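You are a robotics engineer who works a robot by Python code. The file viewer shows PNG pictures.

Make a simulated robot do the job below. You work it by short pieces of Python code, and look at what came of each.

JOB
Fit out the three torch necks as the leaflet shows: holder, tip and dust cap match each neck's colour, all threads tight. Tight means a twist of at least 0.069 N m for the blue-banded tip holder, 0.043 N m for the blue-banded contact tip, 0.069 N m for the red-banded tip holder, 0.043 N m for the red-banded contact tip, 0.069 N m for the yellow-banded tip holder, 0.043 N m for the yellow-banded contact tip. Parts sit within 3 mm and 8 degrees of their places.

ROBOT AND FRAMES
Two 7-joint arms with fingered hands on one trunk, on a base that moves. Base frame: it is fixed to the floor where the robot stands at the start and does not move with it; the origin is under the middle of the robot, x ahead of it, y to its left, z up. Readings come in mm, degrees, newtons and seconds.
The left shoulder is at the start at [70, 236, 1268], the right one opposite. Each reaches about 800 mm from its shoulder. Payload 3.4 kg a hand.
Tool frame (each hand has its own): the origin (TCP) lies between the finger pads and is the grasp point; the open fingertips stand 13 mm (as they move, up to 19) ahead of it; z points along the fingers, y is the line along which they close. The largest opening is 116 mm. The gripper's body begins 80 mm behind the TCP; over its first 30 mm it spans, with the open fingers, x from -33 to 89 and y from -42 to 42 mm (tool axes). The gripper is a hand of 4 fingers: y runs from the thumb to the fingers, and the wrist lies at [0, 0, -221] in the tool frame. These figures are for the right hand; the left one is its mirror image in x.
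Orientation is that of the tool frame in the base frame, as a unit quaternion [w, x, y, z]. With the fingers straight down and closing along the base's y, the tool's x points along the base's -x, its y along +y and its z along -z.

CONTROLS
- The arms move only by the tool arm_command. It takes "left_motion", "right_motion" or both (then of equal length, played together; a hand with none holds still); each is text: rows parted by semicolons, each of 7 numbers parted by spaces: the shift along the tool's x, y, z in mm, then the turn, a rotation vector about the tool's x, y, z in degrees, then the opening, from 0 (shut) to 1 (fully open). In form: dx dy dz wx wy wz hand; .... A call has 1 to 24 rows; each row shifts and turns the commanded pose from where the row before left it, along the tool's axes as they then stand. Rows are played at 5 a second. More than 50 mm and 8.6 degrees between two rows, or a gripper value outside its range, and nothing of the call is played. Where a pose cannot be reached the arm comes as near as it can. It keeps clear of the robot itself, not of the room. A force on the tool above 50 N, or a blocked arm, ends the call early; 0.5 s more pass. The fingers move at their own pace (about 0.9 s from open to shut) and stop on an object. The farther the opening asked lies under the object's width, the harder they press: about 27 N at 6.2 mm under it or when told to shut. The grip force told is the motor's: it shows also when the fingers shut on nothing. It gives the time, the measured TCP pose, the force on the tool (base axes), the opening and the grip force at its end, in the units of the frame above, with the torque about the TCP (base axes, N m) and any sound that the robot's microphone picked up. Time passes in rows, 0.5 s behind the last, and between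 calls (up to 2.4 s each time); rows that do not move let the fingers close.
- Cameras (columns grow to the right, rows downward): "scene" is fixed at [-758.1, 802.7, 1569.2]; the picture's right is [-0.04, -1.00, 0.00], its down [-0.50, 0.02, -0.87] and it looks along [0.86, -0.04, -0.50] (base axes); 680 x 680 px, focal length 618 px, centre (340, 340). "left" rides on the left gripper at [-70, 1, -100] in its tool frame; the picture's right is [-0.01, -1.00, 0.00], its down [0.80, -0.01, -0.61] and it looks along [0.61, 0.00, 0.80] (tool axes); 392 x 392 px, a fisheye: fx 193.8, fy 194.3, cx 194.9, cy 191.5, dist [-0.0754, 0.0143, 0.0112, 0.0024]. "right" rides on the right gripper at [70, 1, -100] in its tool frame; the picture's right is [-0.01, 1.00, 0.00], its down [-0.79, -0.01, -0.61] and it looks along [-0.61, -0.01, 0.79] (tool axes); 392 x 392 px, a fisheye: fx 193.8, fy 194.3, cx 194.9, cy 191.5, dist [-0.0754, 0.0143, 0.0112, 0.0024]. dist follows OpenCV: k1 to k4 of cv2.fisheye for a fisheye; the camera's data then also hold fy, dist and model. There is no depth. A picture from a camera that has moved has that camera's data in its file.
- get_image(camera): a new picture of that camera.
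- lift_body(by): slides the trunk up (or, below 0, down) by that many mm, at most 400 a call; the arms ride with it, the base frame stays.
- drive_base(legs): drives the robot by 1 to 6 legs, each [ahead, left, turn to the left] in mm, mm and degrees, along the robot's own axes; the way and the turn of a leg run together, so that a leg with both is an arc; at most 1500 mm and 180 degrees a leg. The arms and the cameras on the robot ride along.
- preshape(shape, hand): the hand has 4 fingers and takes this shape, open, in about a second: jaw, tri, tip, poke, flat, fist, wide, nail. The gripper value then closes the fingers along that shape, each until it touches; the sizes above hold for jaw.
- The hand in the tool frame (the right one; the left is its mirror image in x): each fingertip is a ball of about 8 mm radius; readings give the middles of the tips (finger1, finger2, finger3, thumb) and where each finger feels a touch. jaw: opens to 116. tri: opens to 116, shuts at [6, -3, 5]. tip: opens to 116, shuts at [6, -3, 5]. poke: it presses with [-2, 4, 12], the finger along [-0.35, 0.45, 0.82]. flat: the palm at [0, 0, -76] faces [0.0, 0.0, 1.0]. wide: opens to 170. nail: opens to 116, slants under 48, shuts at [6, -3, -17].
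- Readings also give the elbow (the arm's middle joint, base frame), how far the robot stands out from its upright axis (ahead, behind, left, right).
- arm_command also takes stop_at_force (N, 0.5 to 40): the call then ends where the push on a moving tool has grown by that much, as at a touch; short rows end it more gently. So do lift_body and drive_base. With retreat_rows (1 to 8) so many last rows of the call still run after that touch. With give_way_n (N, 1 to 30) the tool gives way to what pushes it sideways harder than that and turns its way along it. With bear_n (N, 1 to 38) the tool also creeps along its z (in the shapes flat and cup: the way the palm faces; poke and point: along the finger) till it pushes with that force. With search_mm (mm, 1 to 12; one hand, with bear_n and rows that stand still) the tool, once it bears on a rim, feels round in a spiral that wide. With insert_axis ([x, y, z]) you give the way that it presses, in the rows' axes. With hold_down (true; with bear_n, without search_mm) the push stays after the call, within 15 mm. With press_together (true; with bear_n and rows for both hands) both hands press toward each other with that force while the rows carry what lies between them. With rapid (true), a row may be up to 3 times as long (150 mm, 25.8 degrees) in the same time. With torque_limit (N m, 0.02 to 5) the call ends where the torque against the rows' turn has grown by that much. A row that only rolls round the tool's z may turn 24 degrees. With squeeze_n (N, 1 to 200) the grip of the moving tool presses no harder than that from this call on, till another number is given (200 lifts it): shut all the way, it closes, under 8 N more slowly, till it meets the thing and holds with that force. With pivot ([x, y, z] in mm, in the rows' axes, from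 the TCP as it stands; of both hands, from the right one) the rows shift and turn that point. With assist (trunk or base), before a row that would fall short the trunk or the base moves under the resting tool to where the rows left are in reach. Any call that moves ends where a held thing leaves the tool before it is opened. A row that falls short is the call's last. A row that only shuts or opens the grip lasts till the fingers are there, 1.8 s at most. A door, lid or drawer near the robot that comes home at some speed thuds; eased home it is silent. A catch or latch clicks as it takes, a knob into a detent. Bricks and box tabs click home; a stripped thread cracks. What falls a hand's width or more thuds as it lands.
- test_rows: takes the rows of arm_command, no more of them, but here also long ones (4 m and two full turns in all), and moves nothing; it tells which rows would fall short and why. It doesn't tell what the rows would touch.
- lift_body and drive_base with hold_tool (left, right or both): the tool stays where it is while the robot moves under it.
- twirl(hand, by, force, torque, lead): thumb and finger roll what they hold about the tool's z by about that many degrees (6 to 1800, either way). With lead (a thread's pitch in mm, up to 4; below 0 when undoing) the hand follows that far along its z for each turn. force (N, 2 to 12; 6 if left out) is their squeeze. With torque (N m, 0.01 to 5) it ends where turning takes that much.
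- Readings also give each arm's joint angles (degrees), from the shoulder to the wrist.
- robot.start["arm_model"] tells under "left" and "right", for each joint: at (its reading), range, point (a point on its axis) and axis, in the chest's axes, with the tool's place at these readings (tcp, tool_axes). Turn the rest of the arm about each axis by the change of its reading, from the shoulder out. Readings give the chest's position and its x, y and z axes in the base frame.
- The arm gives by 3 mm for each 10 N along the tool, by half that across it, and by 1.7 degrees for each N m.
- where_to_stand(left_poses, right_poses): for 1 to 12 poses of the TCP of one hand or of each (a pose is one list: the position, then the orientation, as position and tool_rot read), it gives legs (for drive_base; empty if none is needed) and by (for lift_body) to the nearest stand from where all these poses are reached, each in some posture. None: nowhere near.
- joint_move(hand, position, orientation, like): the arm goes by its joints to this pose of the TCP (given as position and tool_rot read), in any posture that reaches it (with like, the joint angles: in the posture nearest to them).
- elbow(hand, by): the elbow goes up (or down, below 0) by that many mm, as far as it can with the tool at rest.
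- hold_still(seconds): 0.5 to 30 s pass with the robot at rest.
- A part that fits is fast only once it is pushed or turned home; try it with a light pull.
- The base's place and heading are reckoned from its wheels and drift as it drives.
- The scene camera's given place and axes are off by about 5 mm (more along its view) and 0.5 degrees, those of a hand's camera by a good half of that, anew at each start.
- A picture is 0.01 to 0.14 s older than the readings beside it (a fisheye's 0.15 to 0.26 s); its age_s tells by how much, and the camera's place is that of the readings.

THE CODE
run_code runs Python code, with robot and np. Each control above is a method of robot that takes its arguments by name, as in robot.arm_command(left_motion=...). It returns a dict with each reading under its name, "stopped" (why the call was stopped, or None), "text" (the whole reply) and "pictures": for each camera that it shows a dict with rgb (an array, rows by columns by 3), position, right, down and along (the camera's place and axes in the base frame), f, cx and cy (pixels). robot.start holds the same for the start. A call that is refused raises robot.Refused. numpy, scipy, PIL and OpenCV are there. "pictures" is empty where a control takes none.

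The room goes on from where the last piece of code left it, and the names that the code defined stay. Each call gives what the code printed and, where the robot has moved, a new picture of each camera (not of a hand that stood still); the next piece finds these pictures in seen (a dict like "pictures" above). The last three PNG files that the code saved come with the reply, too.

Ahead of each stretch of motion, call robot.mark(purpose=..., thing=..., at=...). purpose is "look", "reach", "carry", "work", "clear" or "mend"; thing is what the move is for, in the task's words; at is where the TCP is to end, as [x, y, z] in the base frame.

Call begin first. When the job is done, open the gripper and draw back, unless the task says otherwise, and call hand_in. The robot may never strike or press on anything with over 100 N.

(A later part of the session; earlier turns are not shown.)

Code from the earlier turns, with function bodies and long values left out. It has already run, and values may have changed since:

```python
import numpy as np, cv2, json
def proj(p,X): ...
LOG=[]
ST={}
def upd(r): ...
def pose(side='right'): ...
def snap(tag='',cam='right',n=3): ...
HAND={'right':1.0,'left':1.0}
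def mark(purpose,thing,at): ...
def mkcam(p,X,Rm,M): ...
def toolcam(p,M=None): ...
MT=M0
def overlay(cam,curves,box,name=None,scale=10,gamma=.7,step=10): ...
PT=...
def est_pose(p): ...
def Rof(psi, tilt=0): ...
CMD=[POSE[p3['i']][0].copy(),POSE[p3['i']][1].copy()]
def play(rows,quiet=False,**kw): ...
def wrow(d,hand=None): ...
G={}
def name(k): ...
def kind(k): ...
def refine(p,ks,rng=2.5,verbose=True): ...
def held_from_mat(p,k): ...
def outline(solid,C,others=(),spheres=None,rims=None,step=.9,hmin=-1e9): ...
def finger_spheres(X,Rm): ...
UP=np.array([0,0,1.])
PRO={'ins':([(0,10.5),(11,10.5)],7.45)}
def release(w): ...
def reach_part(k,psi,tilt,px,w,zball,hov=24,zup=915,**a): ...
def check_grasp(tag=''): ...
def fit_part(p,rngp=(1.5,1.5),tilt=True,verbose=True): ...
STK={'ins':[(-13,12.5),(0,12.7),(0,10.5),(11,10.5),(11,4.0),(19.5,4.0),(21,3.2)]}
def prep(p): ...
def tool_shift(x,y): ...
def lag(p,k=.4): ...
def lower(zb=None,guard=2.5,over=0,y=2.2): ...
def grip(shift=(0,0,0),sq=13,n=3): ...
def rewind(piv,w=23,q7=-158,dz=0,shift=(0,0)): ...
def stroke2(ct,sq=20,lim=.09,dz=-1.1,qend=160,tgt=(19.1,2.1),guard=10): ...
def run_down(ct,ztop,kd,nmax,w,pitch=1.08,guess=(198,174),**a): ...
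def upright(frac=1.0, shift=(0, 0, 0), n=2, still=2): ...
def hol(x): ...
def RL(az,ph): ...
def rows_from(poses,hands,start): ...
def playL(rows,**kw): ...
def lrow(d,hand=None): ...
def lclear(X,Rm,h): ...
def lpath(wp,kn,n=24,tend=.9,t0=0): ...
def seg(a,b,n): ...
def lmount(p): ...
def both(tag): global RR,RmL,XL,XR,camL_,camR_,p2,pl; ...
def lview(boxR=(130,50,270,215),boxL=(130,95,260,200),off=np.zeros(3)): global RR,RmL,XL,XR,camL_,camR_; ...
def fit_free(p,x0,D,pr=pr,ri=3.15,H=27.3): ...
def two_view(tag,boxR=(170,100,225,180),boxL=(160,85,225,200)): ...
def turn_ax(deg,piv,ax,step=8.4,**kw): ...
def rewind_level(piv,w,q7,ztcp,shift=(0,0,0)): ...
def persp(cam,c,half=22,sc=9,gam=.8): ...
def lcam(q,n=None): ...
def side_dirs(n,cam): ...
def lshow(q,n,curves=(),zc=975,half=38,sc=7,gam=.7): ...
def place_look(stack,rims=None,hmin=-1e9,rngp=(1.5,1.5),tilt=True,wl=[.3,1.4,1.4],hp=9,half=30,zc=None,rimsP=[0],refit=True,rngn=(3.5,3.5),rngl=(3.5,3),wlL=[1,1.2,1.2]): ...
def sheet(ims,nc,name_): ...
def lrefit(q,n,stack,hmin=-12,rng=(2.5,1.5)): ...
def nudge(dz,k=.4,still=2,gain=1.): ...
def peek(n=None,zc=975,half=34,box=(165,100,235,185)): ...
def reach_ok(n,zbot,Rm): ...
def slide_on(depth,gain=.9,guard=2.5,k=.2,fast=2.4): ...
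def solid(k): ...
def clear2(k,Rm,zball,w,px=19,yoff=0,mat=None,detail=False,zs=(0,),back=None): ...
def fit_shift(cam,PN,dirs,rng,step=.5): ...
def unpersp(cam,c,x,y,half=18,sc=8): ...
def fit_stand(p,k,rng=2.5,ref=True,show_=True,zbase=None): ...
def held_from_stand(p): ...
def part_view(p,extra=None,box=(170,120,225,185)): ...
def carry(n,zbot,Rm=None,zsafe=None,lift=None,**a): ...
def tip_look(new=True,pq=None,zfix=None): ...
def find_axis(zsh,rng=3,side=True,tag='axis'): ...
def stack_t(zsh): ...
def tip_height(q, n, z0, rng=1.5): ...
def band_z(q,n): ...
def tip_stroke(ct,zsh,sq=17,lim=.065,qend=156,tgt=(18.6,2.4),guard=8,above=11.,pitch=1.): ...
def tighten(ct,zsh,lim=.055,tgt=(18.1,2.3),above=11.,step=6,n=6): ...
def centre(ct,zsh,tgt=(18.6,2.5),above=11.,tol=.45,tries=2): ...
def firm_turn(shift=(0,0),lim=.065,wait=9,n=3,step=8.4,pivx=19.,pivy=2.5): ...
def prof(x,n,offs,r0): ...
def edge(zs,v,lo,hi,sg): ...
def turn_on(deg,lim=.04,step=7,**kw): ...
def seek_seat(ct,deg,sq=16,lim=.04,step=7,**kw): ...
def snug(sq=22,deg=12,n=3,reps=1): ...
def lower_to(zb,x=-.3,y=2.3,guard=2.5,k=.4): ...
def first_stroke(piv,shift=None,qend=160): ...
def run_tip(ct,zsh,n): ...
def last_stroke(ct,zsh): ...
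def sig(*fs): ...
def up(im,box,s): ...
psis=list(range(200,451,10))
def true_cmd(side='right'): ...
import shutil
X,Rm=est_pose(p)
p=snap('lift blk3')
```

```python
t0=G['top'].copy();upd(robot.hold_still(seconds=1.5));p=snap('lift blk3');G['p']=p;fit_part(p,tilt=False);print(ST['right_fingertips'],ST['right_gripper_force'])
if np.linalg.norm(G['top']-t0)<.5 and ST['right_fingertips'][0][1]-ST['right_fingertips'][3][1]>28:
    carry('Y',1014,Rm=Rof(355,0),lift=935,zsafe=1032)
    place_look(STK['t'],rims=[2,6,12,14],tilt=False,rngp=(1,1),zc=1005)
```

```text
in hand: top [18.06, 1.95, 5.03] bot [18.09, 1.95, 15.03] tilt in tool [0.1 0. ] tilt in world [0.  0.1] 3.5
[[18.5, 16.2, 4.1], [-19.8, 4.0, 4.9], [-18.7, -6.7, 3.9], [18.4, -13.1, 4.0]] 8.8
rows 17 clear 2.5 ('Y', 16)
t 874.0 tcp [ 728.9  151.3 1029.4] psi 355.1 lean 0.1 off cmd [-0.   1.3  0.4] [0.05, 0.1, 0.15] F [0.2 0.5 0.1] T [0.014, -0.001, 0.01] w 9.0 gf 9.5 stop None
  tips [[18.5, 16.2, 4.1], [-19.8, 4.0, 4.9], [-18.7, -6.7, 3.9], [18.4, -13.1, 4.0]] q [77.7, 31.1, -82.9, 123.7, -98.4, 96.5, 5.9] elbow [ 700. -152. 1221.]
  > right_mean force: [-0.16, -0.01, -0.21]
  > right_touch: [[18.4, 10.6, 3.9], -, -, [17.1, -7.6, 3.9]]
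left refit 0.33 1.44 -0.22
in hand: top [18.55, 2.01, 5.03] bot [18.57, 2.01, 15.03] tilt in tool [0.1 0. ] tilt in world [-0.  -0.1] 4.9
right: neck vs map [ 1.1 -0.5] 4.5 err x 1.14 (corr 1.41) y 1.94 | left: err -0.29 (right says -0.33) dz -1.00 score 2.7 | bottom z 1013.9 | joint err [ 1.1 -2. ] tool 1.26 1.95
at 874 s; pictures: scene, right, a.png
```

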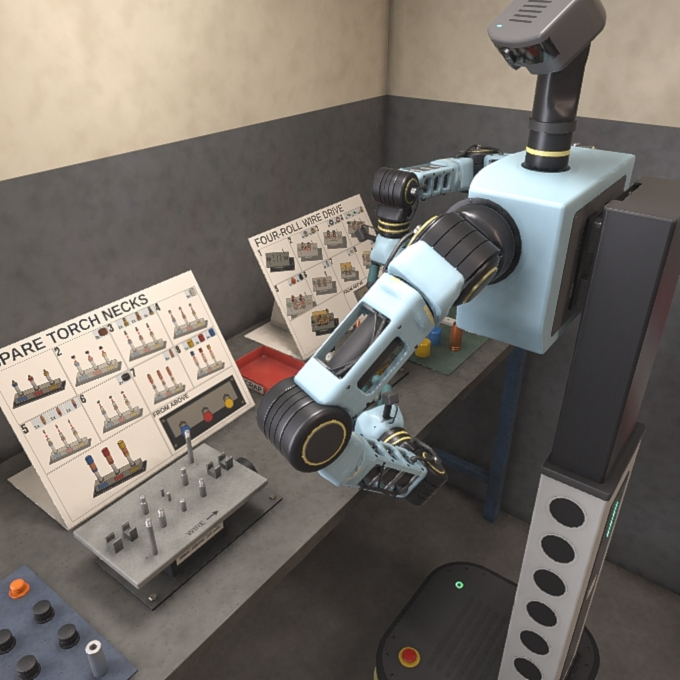

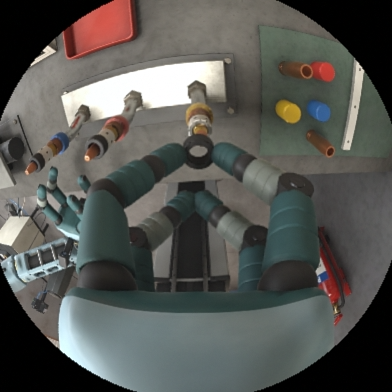

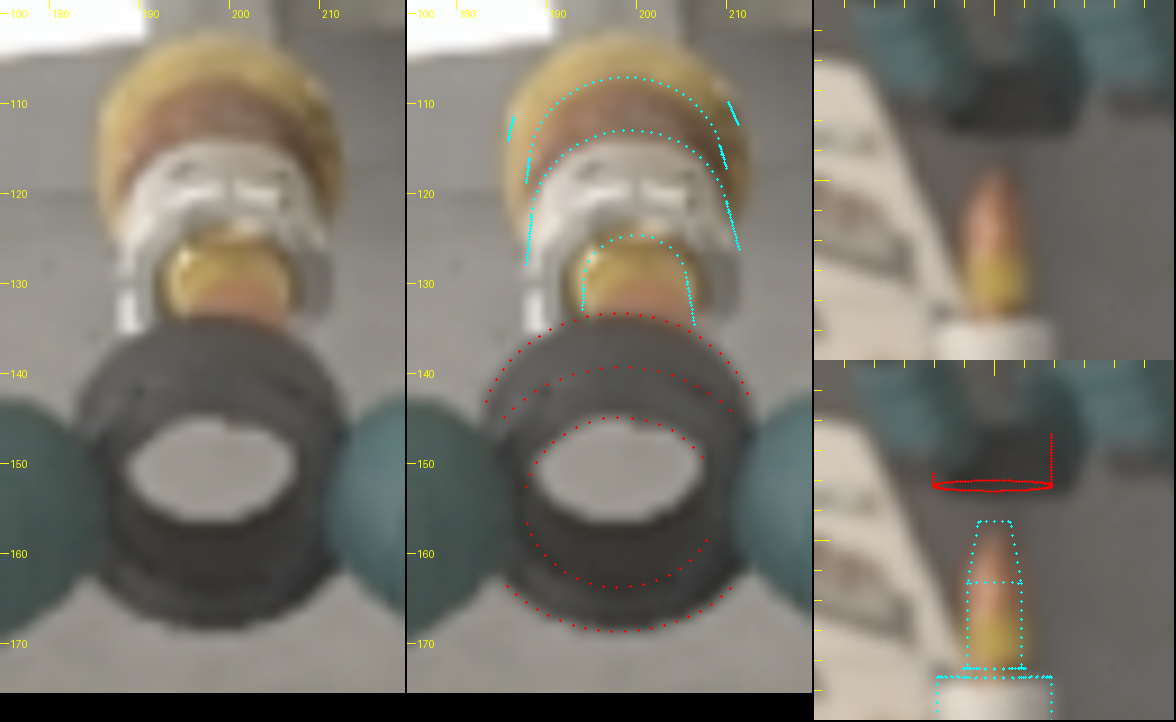

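```python
G['err']=G['err']-tool_shift(.6,0)
nudge(11);print(ST['stopped'])
place_look(STK['t'],rims=[2,6,12,14],tilt=False,rngp=(.5,.5),zc=1000)
shutil.copy('a.png','b.png');G['err']=G['err']-tool_shift(.5,0)
if not ST['stopped'] and np.linalg.norm(G['err'][:2])<1.6:
    zb=(pose()[0]+pose()[1]@G['bot'])[2];r=slide_on(zb-980.5,guard=2.5);peek(zc=990)
```

```text
lag [-0.3  1.6  1. ]
None
left refit 0.21 0.11 -0.24
in hand: top [18.54, 1.96, 5.03] bot [18.57, 1.96, 15.03] tilt in tool [0.1 0. ] tilt in world [ 0.  -0.1] 4.6
right: neck vs map [0.4 0.7] 4.7 err x 1.04 (corr 1.32) y -0.88 | left: err -0.16 (right says 1.36) dz -1.02 score 2.9 | bottom z 1003.6 | joint err [-0.1  0.7] tool -0.16 -0.7
lag [-1.3  0.3  1. ]
  (cmd was [727.3 150.6 996.1] )
t 878.5 tcp [728.1 149.2 997.4] psi 355.1 lean 0.1 off cmd [0. 0. 0.] [0.05, 0.1, 0.15] F [-0.3 -0.4 -0.2] T [-0.032, -0.04, 0.04] w 8.3 gf 9.4 stop stopped in row 13 (right hand): the force on the tool changed by as much as was asked; the commanded pose now lies on the row's line, as far along as the tool got
  tips [[18.4, 16.2, 3.4], [-19.8, 4.0, 4.9], [-18.7, -6.7, 3.9], [17.5, -14.3, 3.3]] q [74.8, 31.7, -86.3, 123.2, -103.2, 93.5, 5.2] elbow [ 701. -157. 1210.]
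  > right_touch: [[19.3, 10.5, 4.6], -, -, [18.0, -9.4, 4.1]]
  > stopped in row 13 (right hand): the force on the tool changed by as much as was asked; the commanded pose now lies on the row's line, as far along as the tool got
bottom [746.4 145.7 982.3]
at 878 s; pictures: scene, right, b.png, a.png
```

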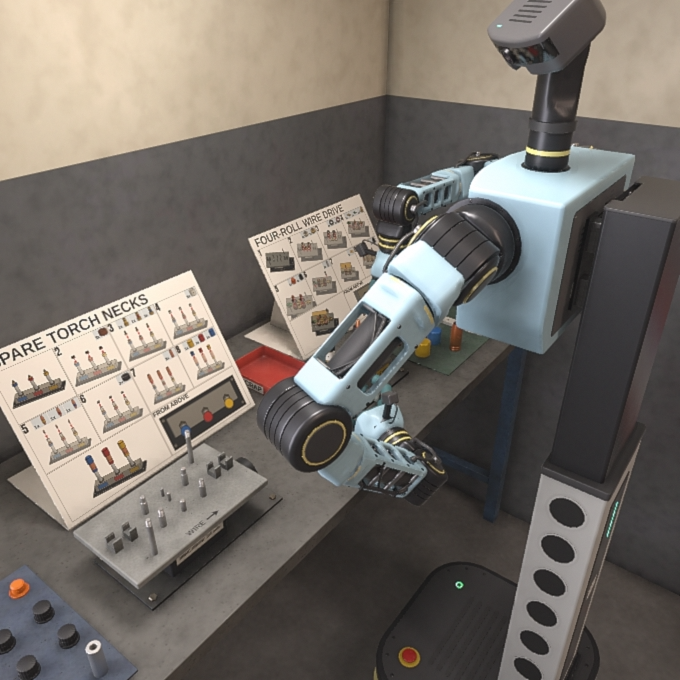

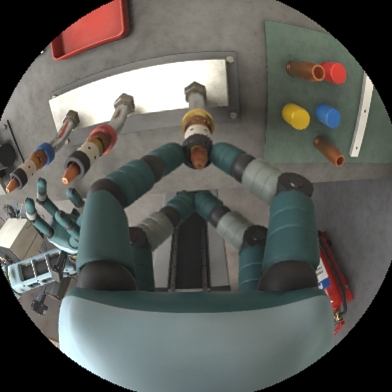

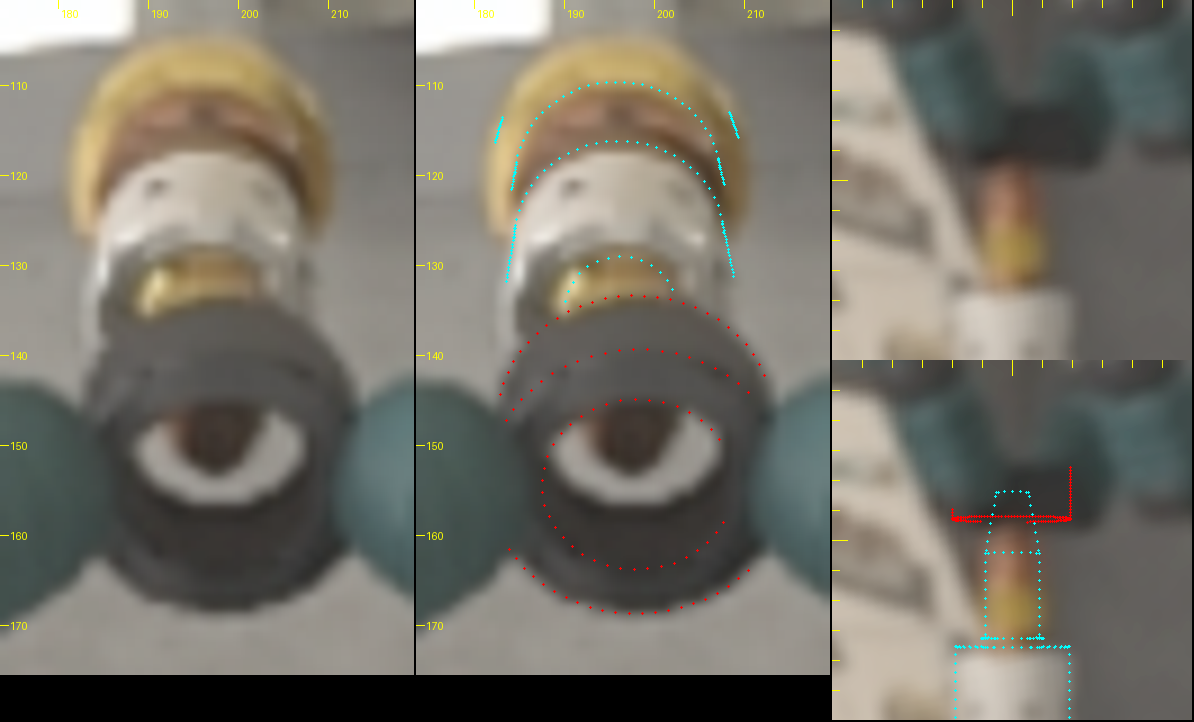

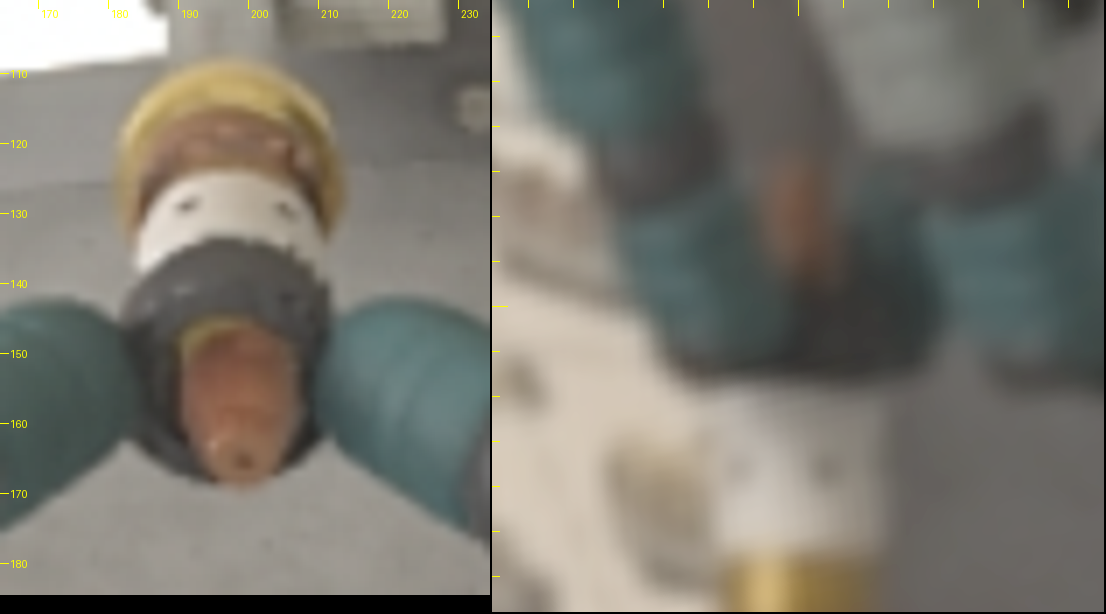

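```python
print(true_cmd(),CMD[0])
r=play([wrow([1.0,0,0]),wrow([0,0,-.7]),wrow([0,0,-.7])],stop_at_force=3);print(pose()[0]+pose()[1]@G['bot'])
release(32);p,q=peek(zc=990)
for k in ['noz1','noz2','noz3']:
  for zb in (868,):
    print(k,'  ',' '.join('%3d'%p_ for p_ in psis))
    for t in (0,15):
        print('t%2d    '%t,' '.join('%3.0f'%min(v for j,v in clear2(k,Rof(ps_,t),zb,40,detail=True,zs=(0,15,30,60)).items() if j!='mat') for ps_ in psis))
```

```text
[728.  149.6 997.3] [728.1 149.2 997.4]
t 879.3 tcp [728.2 149.2 996.9] psi 355.1 lean -0.0 off cmd [-0.9 -0.   0.9] [0.0, 0.0, 0.15] F [ 0.1 -0.2  1.9] T [0.016, -0.051, 0.01] w 8.2 gf 9.5 stop None
  tips [[18.4, 16.2, 3.4], [-19.8, 4.0, 4.9], [-18.7, -6.7, 3.9], [17.5, -14.3, 3.3]] q [74.7, 31.6, -86.4, 123.1, -103.4, 93.4, 5.1] elbow [ 699. -157. 1208.]
  > right_touch: [[18.3, 10.1, 4.3], -, -, [17.9, -9.3, 4.4]]
[746.6 145.6 981.9]
noz1    200 210 220 230 240 250 260 270 280 290 300 310 320 330 340 350 360 370 380 390 400 410 420 430 440 450
t 0      99  99  99  99  99  99  99  99  99  99  99  99  99  99  99  99  99  99  99  99  99  99  99  99  99  99
t15      99  99  99  99  99  99  99  99  99  99  99  99  99  99  99  99  99  99  99  99  99  99  99  99  99  99
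noz2    200 210 220 230 240 250 260 270 280 290 300 310 320 330 340 350 360 370 380 390 400 410 420 430 440 450
t 0       3   3   3   3   4   8   9   8   8  10  12  16  20  24  29  32  35  34  31  27  23  19  15  11   9   8
t15      13  13  13  13  13  11   9   8   8  10  12  16  20  24  29  32  35  34  31  27  23  19  15  11   9   8
noz3    200 210 220 230 240 250 260 270 280 290 300 310 320 330 340 350 360 370 380 390 400 410 420 430 440 450
t 0      16  19  22  26  28  25  23  23  24  20  13   9   7   7  11  13  14  13  10   7   7   4   3   4   6   7
t15      16  19  22  26  28  25  23  23  24  25  20  17  16  16  19  17  15  15  16  16  15  13  13  14  15  16
at 881 s; pictures: scene, right, a.png
```

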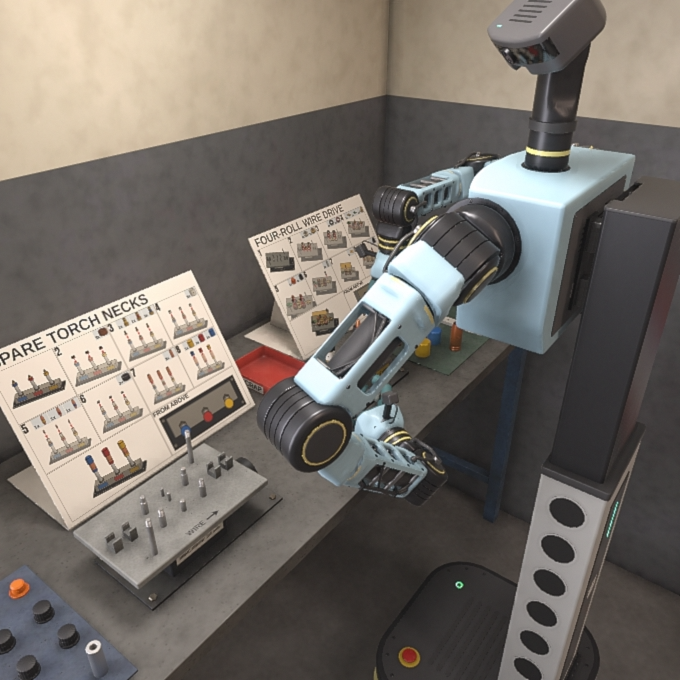

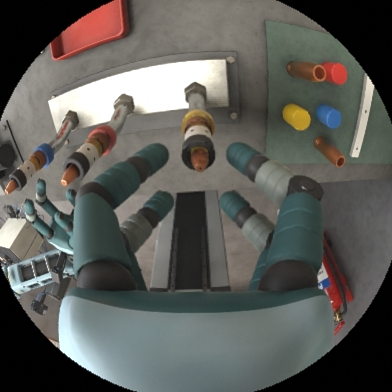

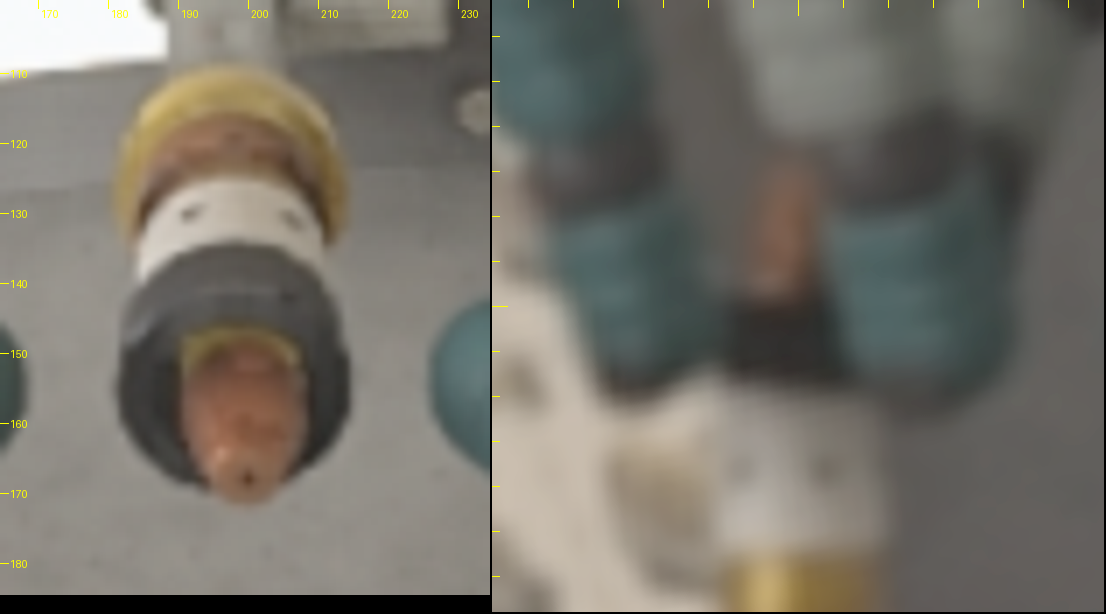

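```python
CMD[0]=true_cmd()
p=reach_part('noz1',360,15,19,42,868,hov=34,zup=960,first=3)
print(true_cmd(),CMD[0]);shutil.copy('a.png','b.png');fit_stand(p,'noz1',ref=False)
```

```text
rows 17 clear 21.8 ('Y', 3)
t 885.2 tcp [ 743.3 -346.7  911.3] psi 359.9 lean 15.1 off cmd [ 1.3 -1.8 -0.4] [-0.26, 0.11, -0.08] F [-0.3 -0.4  0. ] T [0.02, -0.009, 0.0] w 40.9 gf 0.1 stop None
  tips [[19.6, 28.9, 4.4], [-19.7, 29.2, 5.5], [-18.5, -28.4, 5.3], [17.8, -28.8, 5.3]] q [58.1, 81.7, -80.0, 79.3, -91.6, 82.9, -92.6] elbow [ 521. -299. 1240.]
  > right_mean force: [0.21, 0.25, -0.33]
noz1 seen [ 759.2 -345.4  891.6] vs map [ 0.2 -0.5] radii [10.5  7.7] score 6.6 pinch [ 760.5 -345.8  901.9]
[ 742.8 -344.8  912.6] [ 742.  -344.9  911.7]
noz1 at [ 759.2 -345.4  824.6] vs map [ 0.2 -0.4] 4.9 | from pinch: x -1.45 y -0.37 pinch z 902.6
at 885 s; pictures: scene, right, b.png, a.png
```

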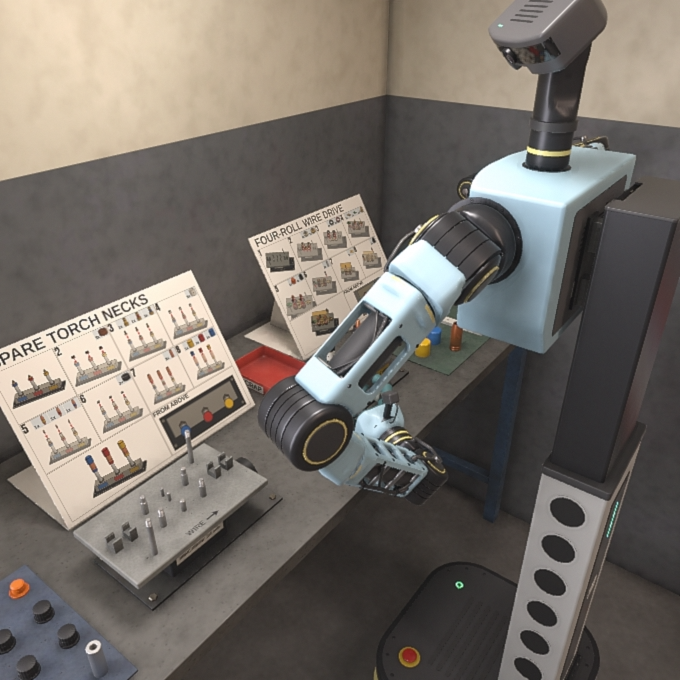

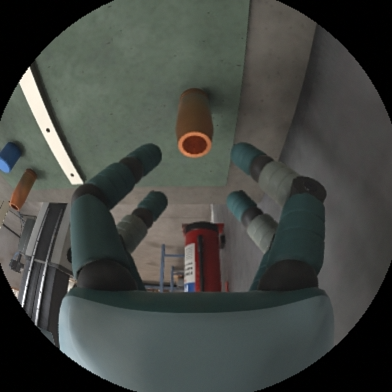

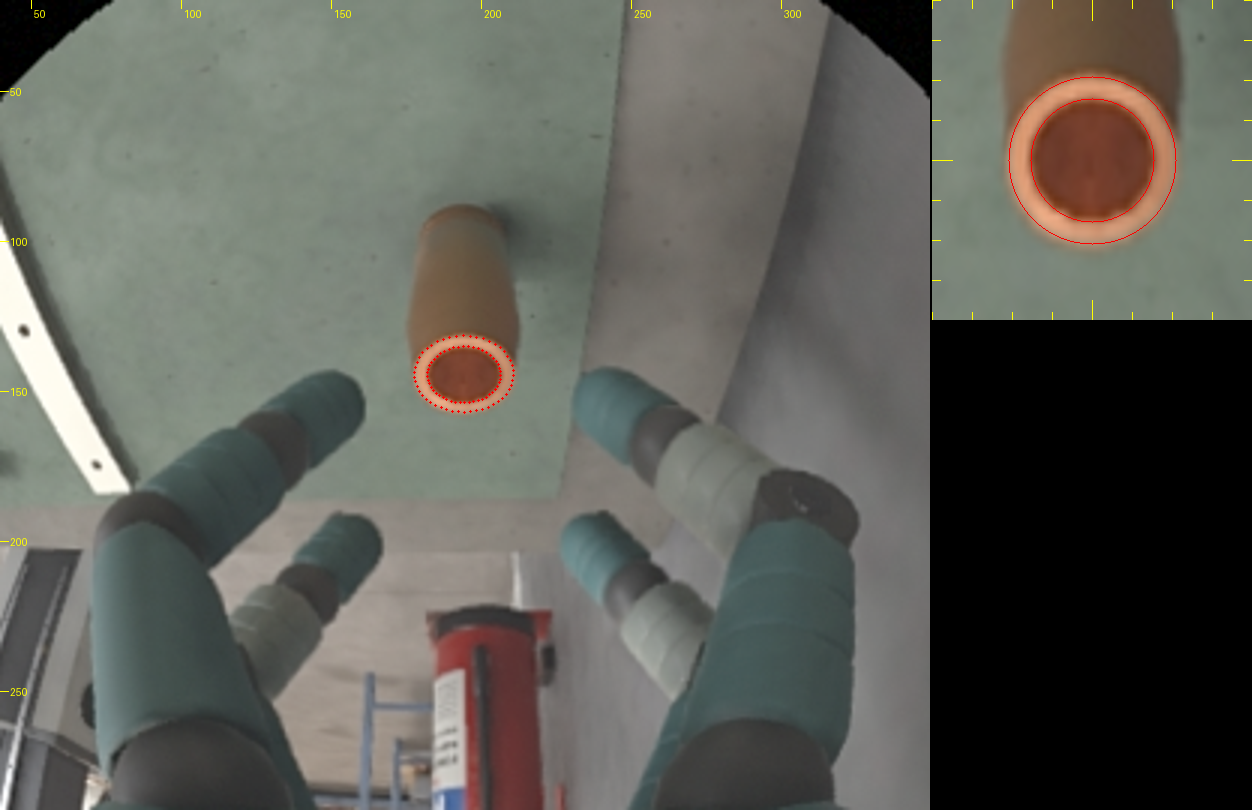

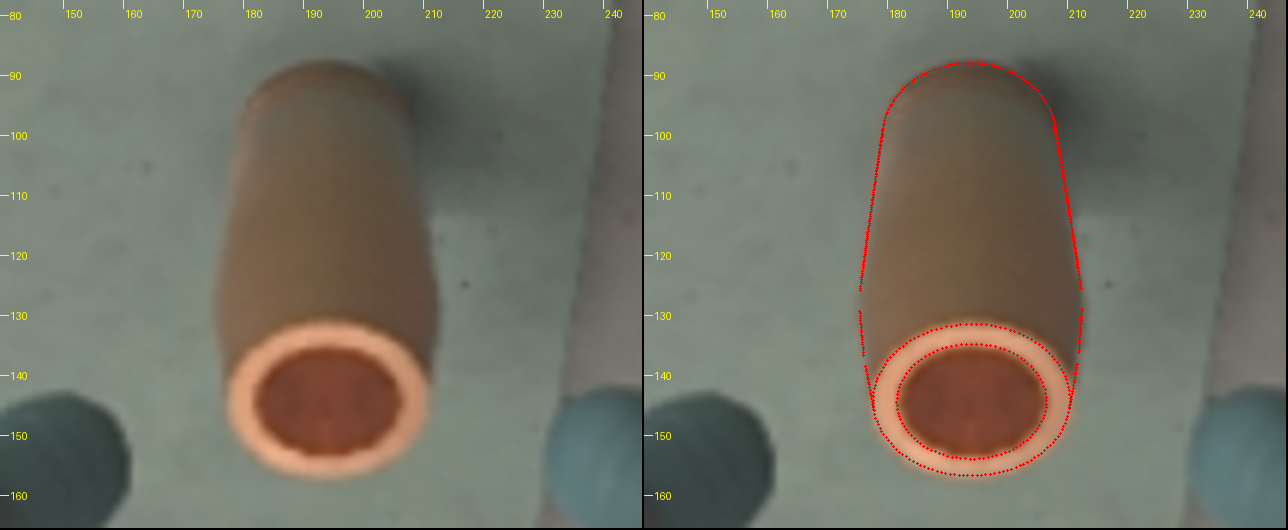

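```python
print(ST['t'],pose()[0],CMD[0],G['k'],G['off'],HAND)
if G['k']=='noz1' and pose()[0][2]>905:
    CMD[0]=true_cmd()
    lower_to(867,x=-.3,y=1.0)
p=snap('at noz1');fit_stand(p,'noz1',ref=False)
```

```text
885.2 [ 743.3 -346.7  911.3] [ 742.  -344.9  911.7] noz1 [-1.4 -0.4] {'right': 0.3620689655172414, 'left': 0.3620689655172414}
move [ -0.9   1.  -35.3] lag [ 0.7 -0.9 -1. ]
t 887.4 tcp [ 741.9 -344.4  878.5] psi 359.9 lean 15.1 off cmd [-0.4 -0.1  1.7] [-0.26, 0.11, -0.08] F [ 0.2  0.5 -0.1] T [-0.006, 0.008, -0.03] w 40.9 gf 0.1 stop None
  tips [[19.6, 28.9, 4.4], [-19.7, 29.2, 5.5], [-18.5, -28.4, 5.3], [17.8, -28.8, 5.3]] q [62.7, 79.0, -90.4, 76.1, -89.7, 77.3, -93.0] elbow [ 534. -297. 1234.]
  > right_mean force: [-0.26, 0.05, 0.17]
noz1 at [ 757.3 -345.9  824.6] vs map [-1.7 -1. ] 4.6 | from pinch: x -1.57 y 2.16 pinch z 869.9
at 887 s; pictures: scene, right, a.png
```

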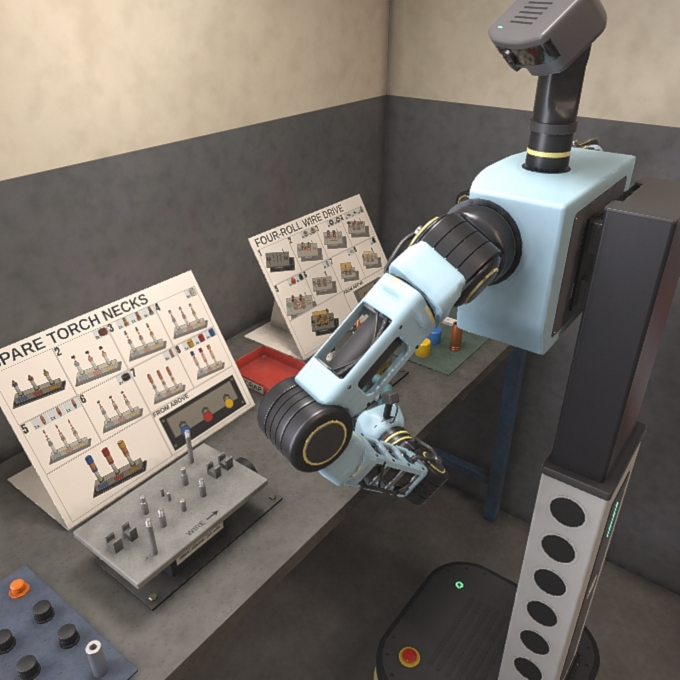

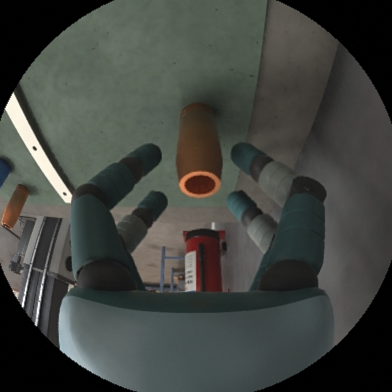

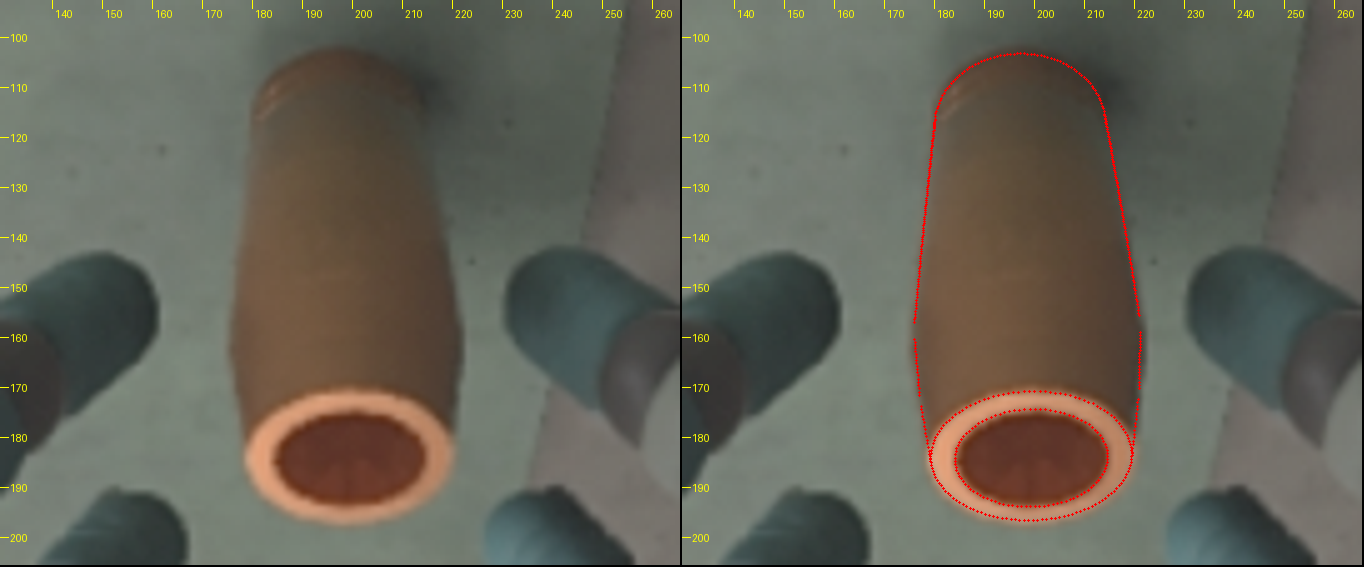

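```python
def fit3(p,k,b0=None,show_=True,rng=2.5):
    prep(p);X,Rm=est_pose(p);cam=mkcam(p,X,Rm,MT);cam['wl']=[.5,1.3,1.3];pr_,ri=PRO[kind(k)]
    b=(G['b'] if b0 is None else b0).copy();sp=finger_spheres(X,Rm)
    for it in range(2):
        d=b+UP*pr_[-1][0]*.7-cam['position'];d/=np.linalg.norm(d);e1=np.cross(d,UP);e1/=np.linalg.norm(e1);e2=np.cross(d,e1)
        Q=outline((b,UP,pr_,ri),cam['position'],(),sp,rims=[0,len(pr_)-1],step=.5);d2,s2=fit_shift(cam,Q,[e1,e2,d],(.5,.5,rng if it==0 else .5));b=b+d2
    pin=X+Rm@[G['px'],0,4.3];ex_=Rm[:,0]-UP*Rm[2,0];ex_/=np.linalg.norm(ex_);ey_=np.cross(-UP,ex_)
    print(k,'at',b,'%.2f'%s2,'| from pinch: x %.2f y %.2f'%((b-pin)@ex_,(b-pin)@ey_),'pinch above base %.1f'%(pin[2]-b[2]))
    if show_:
        a=proj(cam,Q[0]);c=(a.min(0)+a.max(0))/2;h=max((a.max(0)-a.min(0)).max()/2+10,30);box=tuple(int(v) for v in(c[0]-h*.8,c[1]-h,c[0]+h*.8,c[1]+h))
        sheet([overlay(cam,[],box,None,int(420/h),.7),overlay(cam,[Q[0]+d2],box,None,int(420/h),.7)],2,'a.png')
    return b,np.array([(b-pin)@ex_,(b-pin)@ey_])
ph=[x for x in LOG if x['tag']=='hover noz1'][-1]
fit3(ph,'noz1',np.array([759.2,-345.4,824.6]),False)
b3,off3=fit3(p,'noz1');print(true_cmd(),est_pose(p)[0],pose()[0]);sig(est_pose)
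```

```text
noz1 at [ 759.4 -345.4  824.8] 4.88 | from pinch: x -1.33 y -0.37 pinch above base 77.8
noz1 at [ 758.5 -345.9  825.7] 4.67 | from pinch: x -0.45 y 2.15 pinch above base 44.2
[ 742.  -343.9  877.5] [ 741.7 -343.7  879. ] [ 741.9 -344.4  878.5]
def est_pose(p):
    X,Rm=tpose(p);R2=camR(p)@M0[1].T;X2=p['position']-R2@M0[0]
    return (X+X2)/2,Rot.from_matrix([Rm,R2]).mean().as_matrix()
at 887 s; pictures: scene, a.png
```

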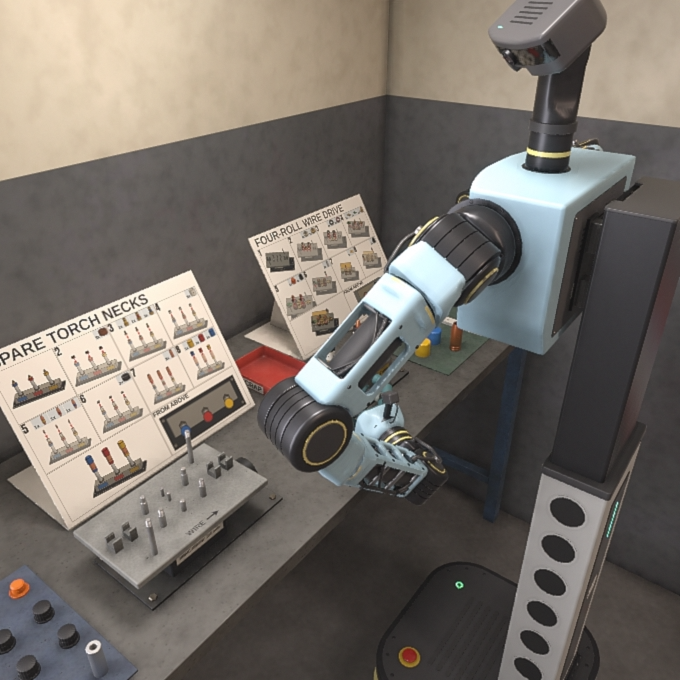

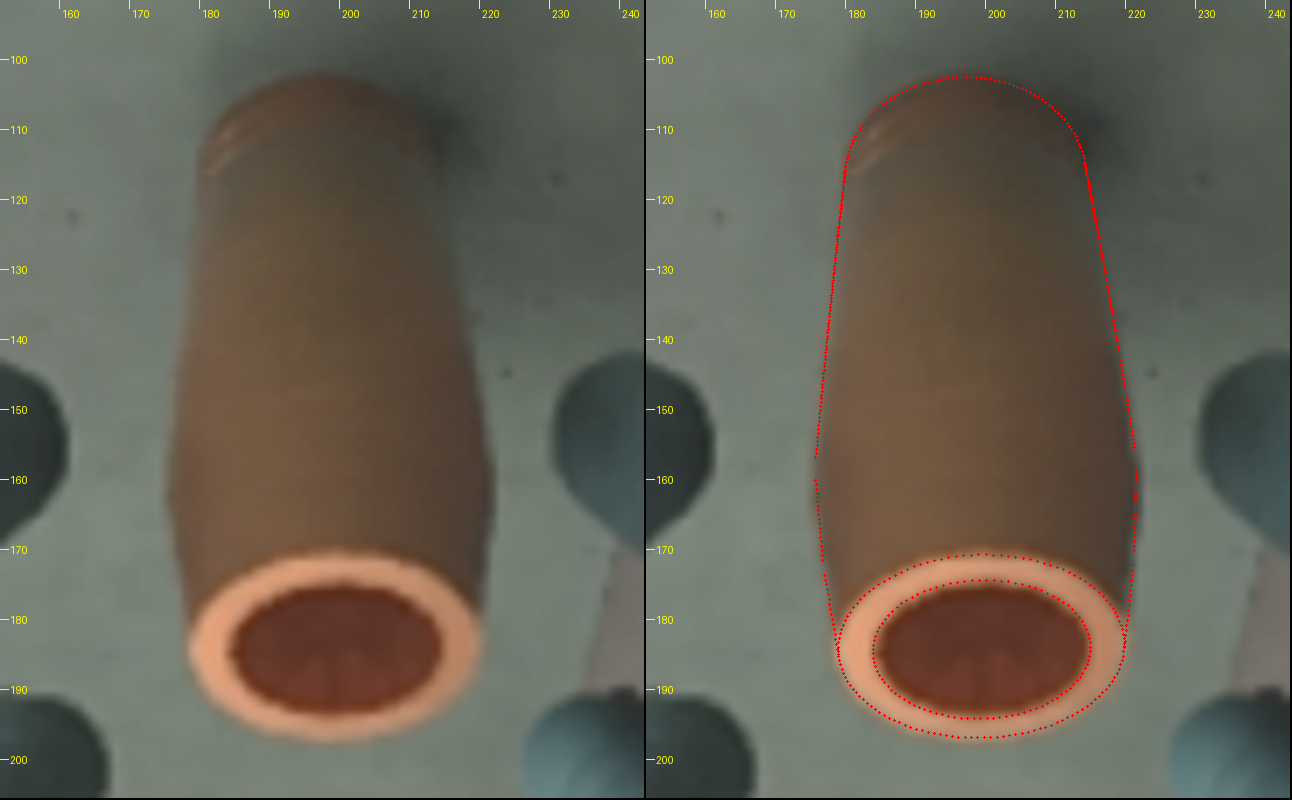

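```python
G['b']=b3
p=grip(tool_shift(-.2,1.0)+[0,0,-.8],sq=12,n=4);G['p']=p
b3,off3=fit3(p,'noz1');G['b']=b3;held_from_stand(p);fit_part(p,tilt=True)
def part_view2(p,box=(160,90,240,210),s=7):
    tc=toolcam(p);P=outline((G['bot'],-G['dn'],*PRO[kind(G['k'])]),tc['position'],(),finger_spheres(np.zeros(3),np.eye(3)),rims=[0,len(PRO[kind(G['k'])][0])-1])[0]
    return [overlay(tc,[],box,None,s),overlay(tc,[P],box,None,s)]
sheet(part_view2(p),2,'a.png');print(reach_ok('B',1013,Rof(360,15)))
```

```text
t 889.9 tcp [ 741.4 -345.2  876.9] psi 359.9 lean 15.1 off cmd [-0.8  0.1  0.9] [-0.26, 0.11, -0.08] F [-0.2 -0.3 -0.6] T [-0.005, 0.022, -0.04] w 14.2 gf 12.5 stop None
  tips [[18.8, 20.9, 3.4], [-19.7, 7.7, 3.4], [-19.0, -3.6, 4.5], [17.9, -16.8, 4.5]] q [62.6, 79.0, -90.5, 76.0, -89.7, 77.1, -93.1] elbow [ 534. -297. 1234.]
  > right_mean force: [-0.12, -0.06, 0.07]
  > right_touch: [[19.2, 15.3, 3.6], -, -, [18.1, -10.8, 3.6]]
noz1 at [ 759.2 -345.7  825. ] 4.79 | from pinch: x 0.22 y 1.74 pinch above base 43.2
in hand: top [13.03, 1.96, -18.74] bot [30.77, 1.39, 45.87] tilt in tool [15.2 -0.5] tilt in world [0.3 0.2] 4.6
every row is in reach
at 890 s; pictures: scene, right, a.png
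```

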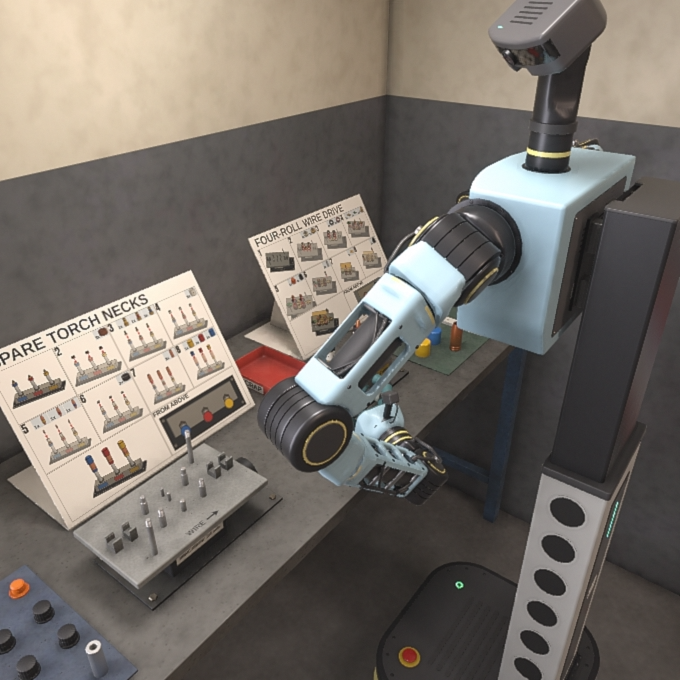

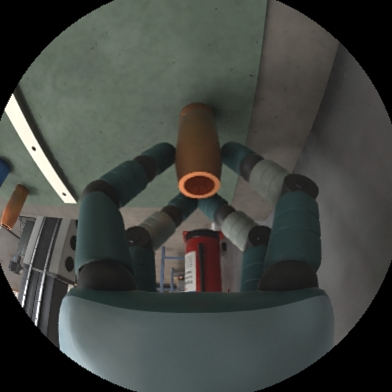

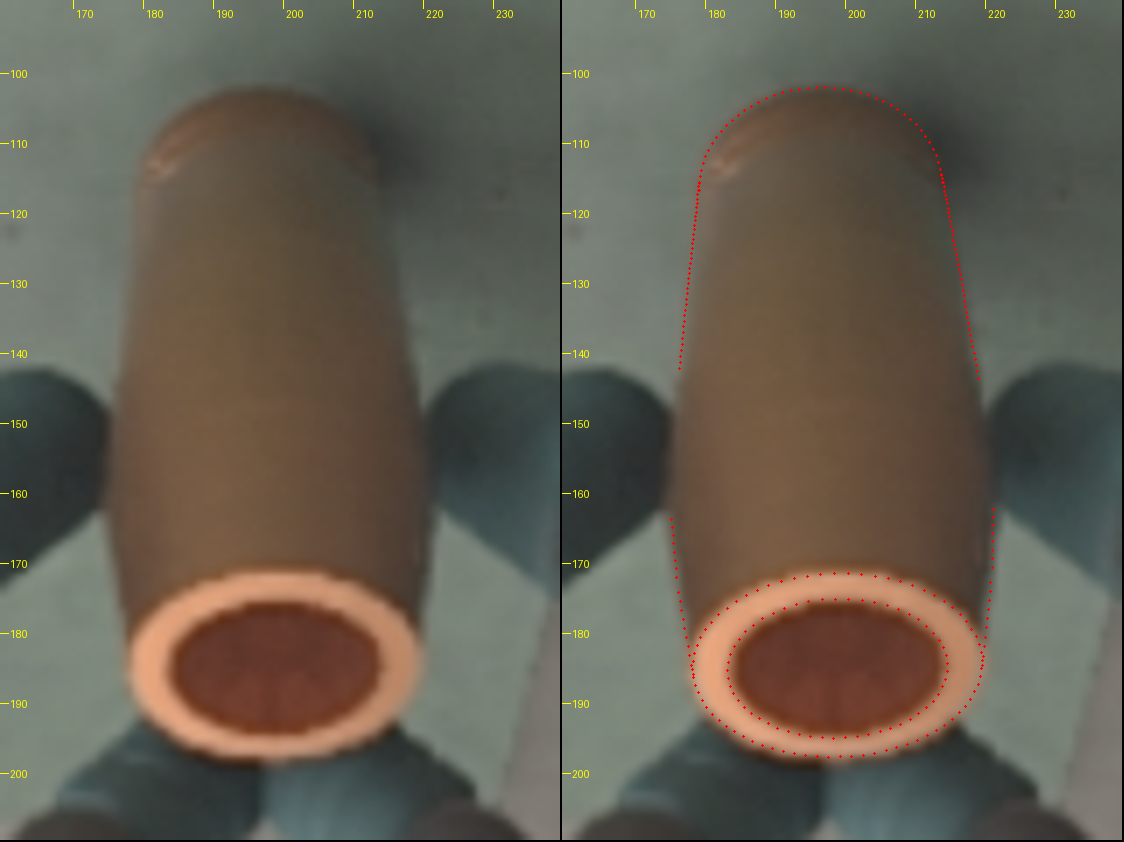

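```python
STK['blk']=STK['dif'][:-2]+[(37.3,9.8),(47.3,9.8),(47.3,4.5),(52.8,4.5),(63,2.7)] if STK['dif'][-1][0]>38 else STK['dif']+[(37.3,9.8),(47.3,9.8),(47.3,4.5),(52.8,4.5),(63,2.7)]
print(STK['dif'],list(enumerate(STK['blk'])))
carry('B',1013,Rm=Rof(360,15),lift=920,zsafe=1030)
```

```text
[(-12, 12.8), (0, 13.0), (0, 10.4), (11, 10.4), (11, 8.1), (20.5, 8.1), (20.5, 9.5), (37.3, 9.5), (37.3, 5.2), (38.7, 5.2)] [(0, (-12, 12.8)), (1, (0, 13.0)), (2, (0, 10.4)), (3, (11, 10.4)), (4, (11, 8.1)), (5, (20.5, 8.1)), (6, (20.5, 9.5)), (7, (37.3, 9.5)), (8, (37.3, 9.8)), (9, (47.3, 9.8)), (10, (47.3, 4.5)), (11, (52.8, 4.5)), (12, (63, 2.7))]
rows 21 clear 0.4 ('B', 20)
t 895.8 tcp [ 732.   328.5 1063.7] psi 359.8 lean 15.2 off cmd [ 0.5  0.9 -1.6] [-0.12, 0.17, -0.2] F [ 0.2  0.5 -0.9] T [0.019, -0.023, 0.01] w 13.4 gf 12.0 stop None
  tips [[19.3, 19.9, 4.7], [-18.8, 7.4, 4.2], [-18.8, -3.1, 4.2], [17.7, -15.8, 4.2]] q [87.0, -7.2, -85.5, 78.0, -78.9, 95.3, -4.1] elbow [ 728.   28. 1258.]
  > right_mean force: [-0.05, -0.09, -0.92]
  > right_touch: [[18.8, 15.6, 3.8], -, -, [18.0, -11.5, 4.9]]
at 896 s; pictures: scene, right
```

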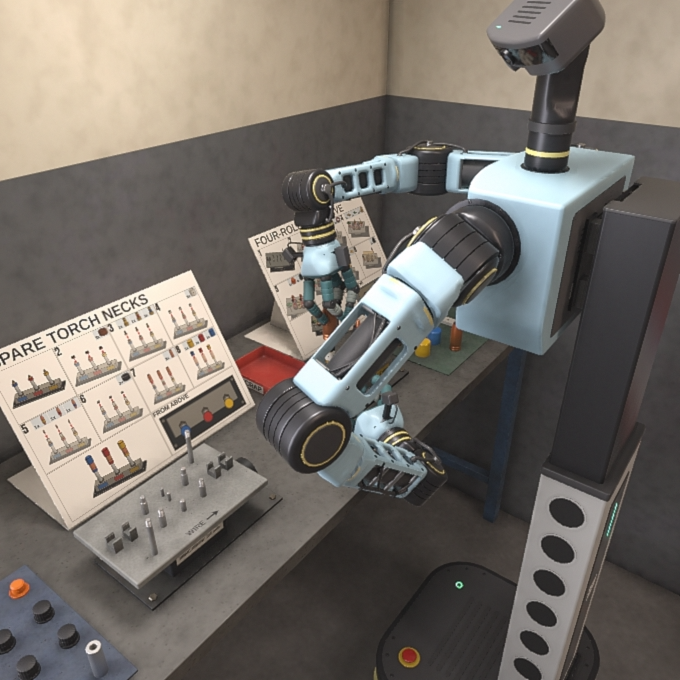

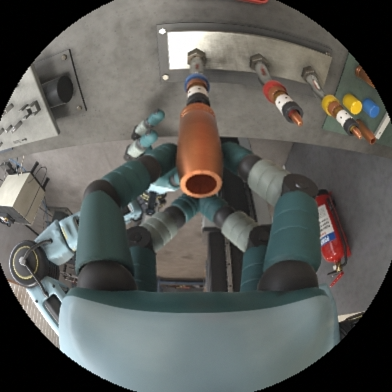

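```python
place_look(STK['blk'],rims=[2,6,8,9],tilt=True,rngp=(1.5,1.5),zc=1015,half=50,hp=40);print(true_cmd(),CMD[0])
```

```text
left refit 0.31 -0.28 -0.11
in hand: top [13.72, 2.86, -18.74] bot [30.53, 1.9, 46.11] tilt in tool [14.4 -0.8] tilt in world [-0.6  0.7] 5.0
right: neck vs map [0.2 0.1] 4.4 err x 0.43 (corr 0.07) y 0.58 | left: err 0.21 (right says -0.37) dz 1.00 score 5.1 | bottom z 1012.4 | joint err [ 0.6 -0.4] tool 0.6 0.39
[ 730.9  328.1 1064.6] [ 731.4  327.6 1065.3]
at 896 s; pictures: scene, a.png
```

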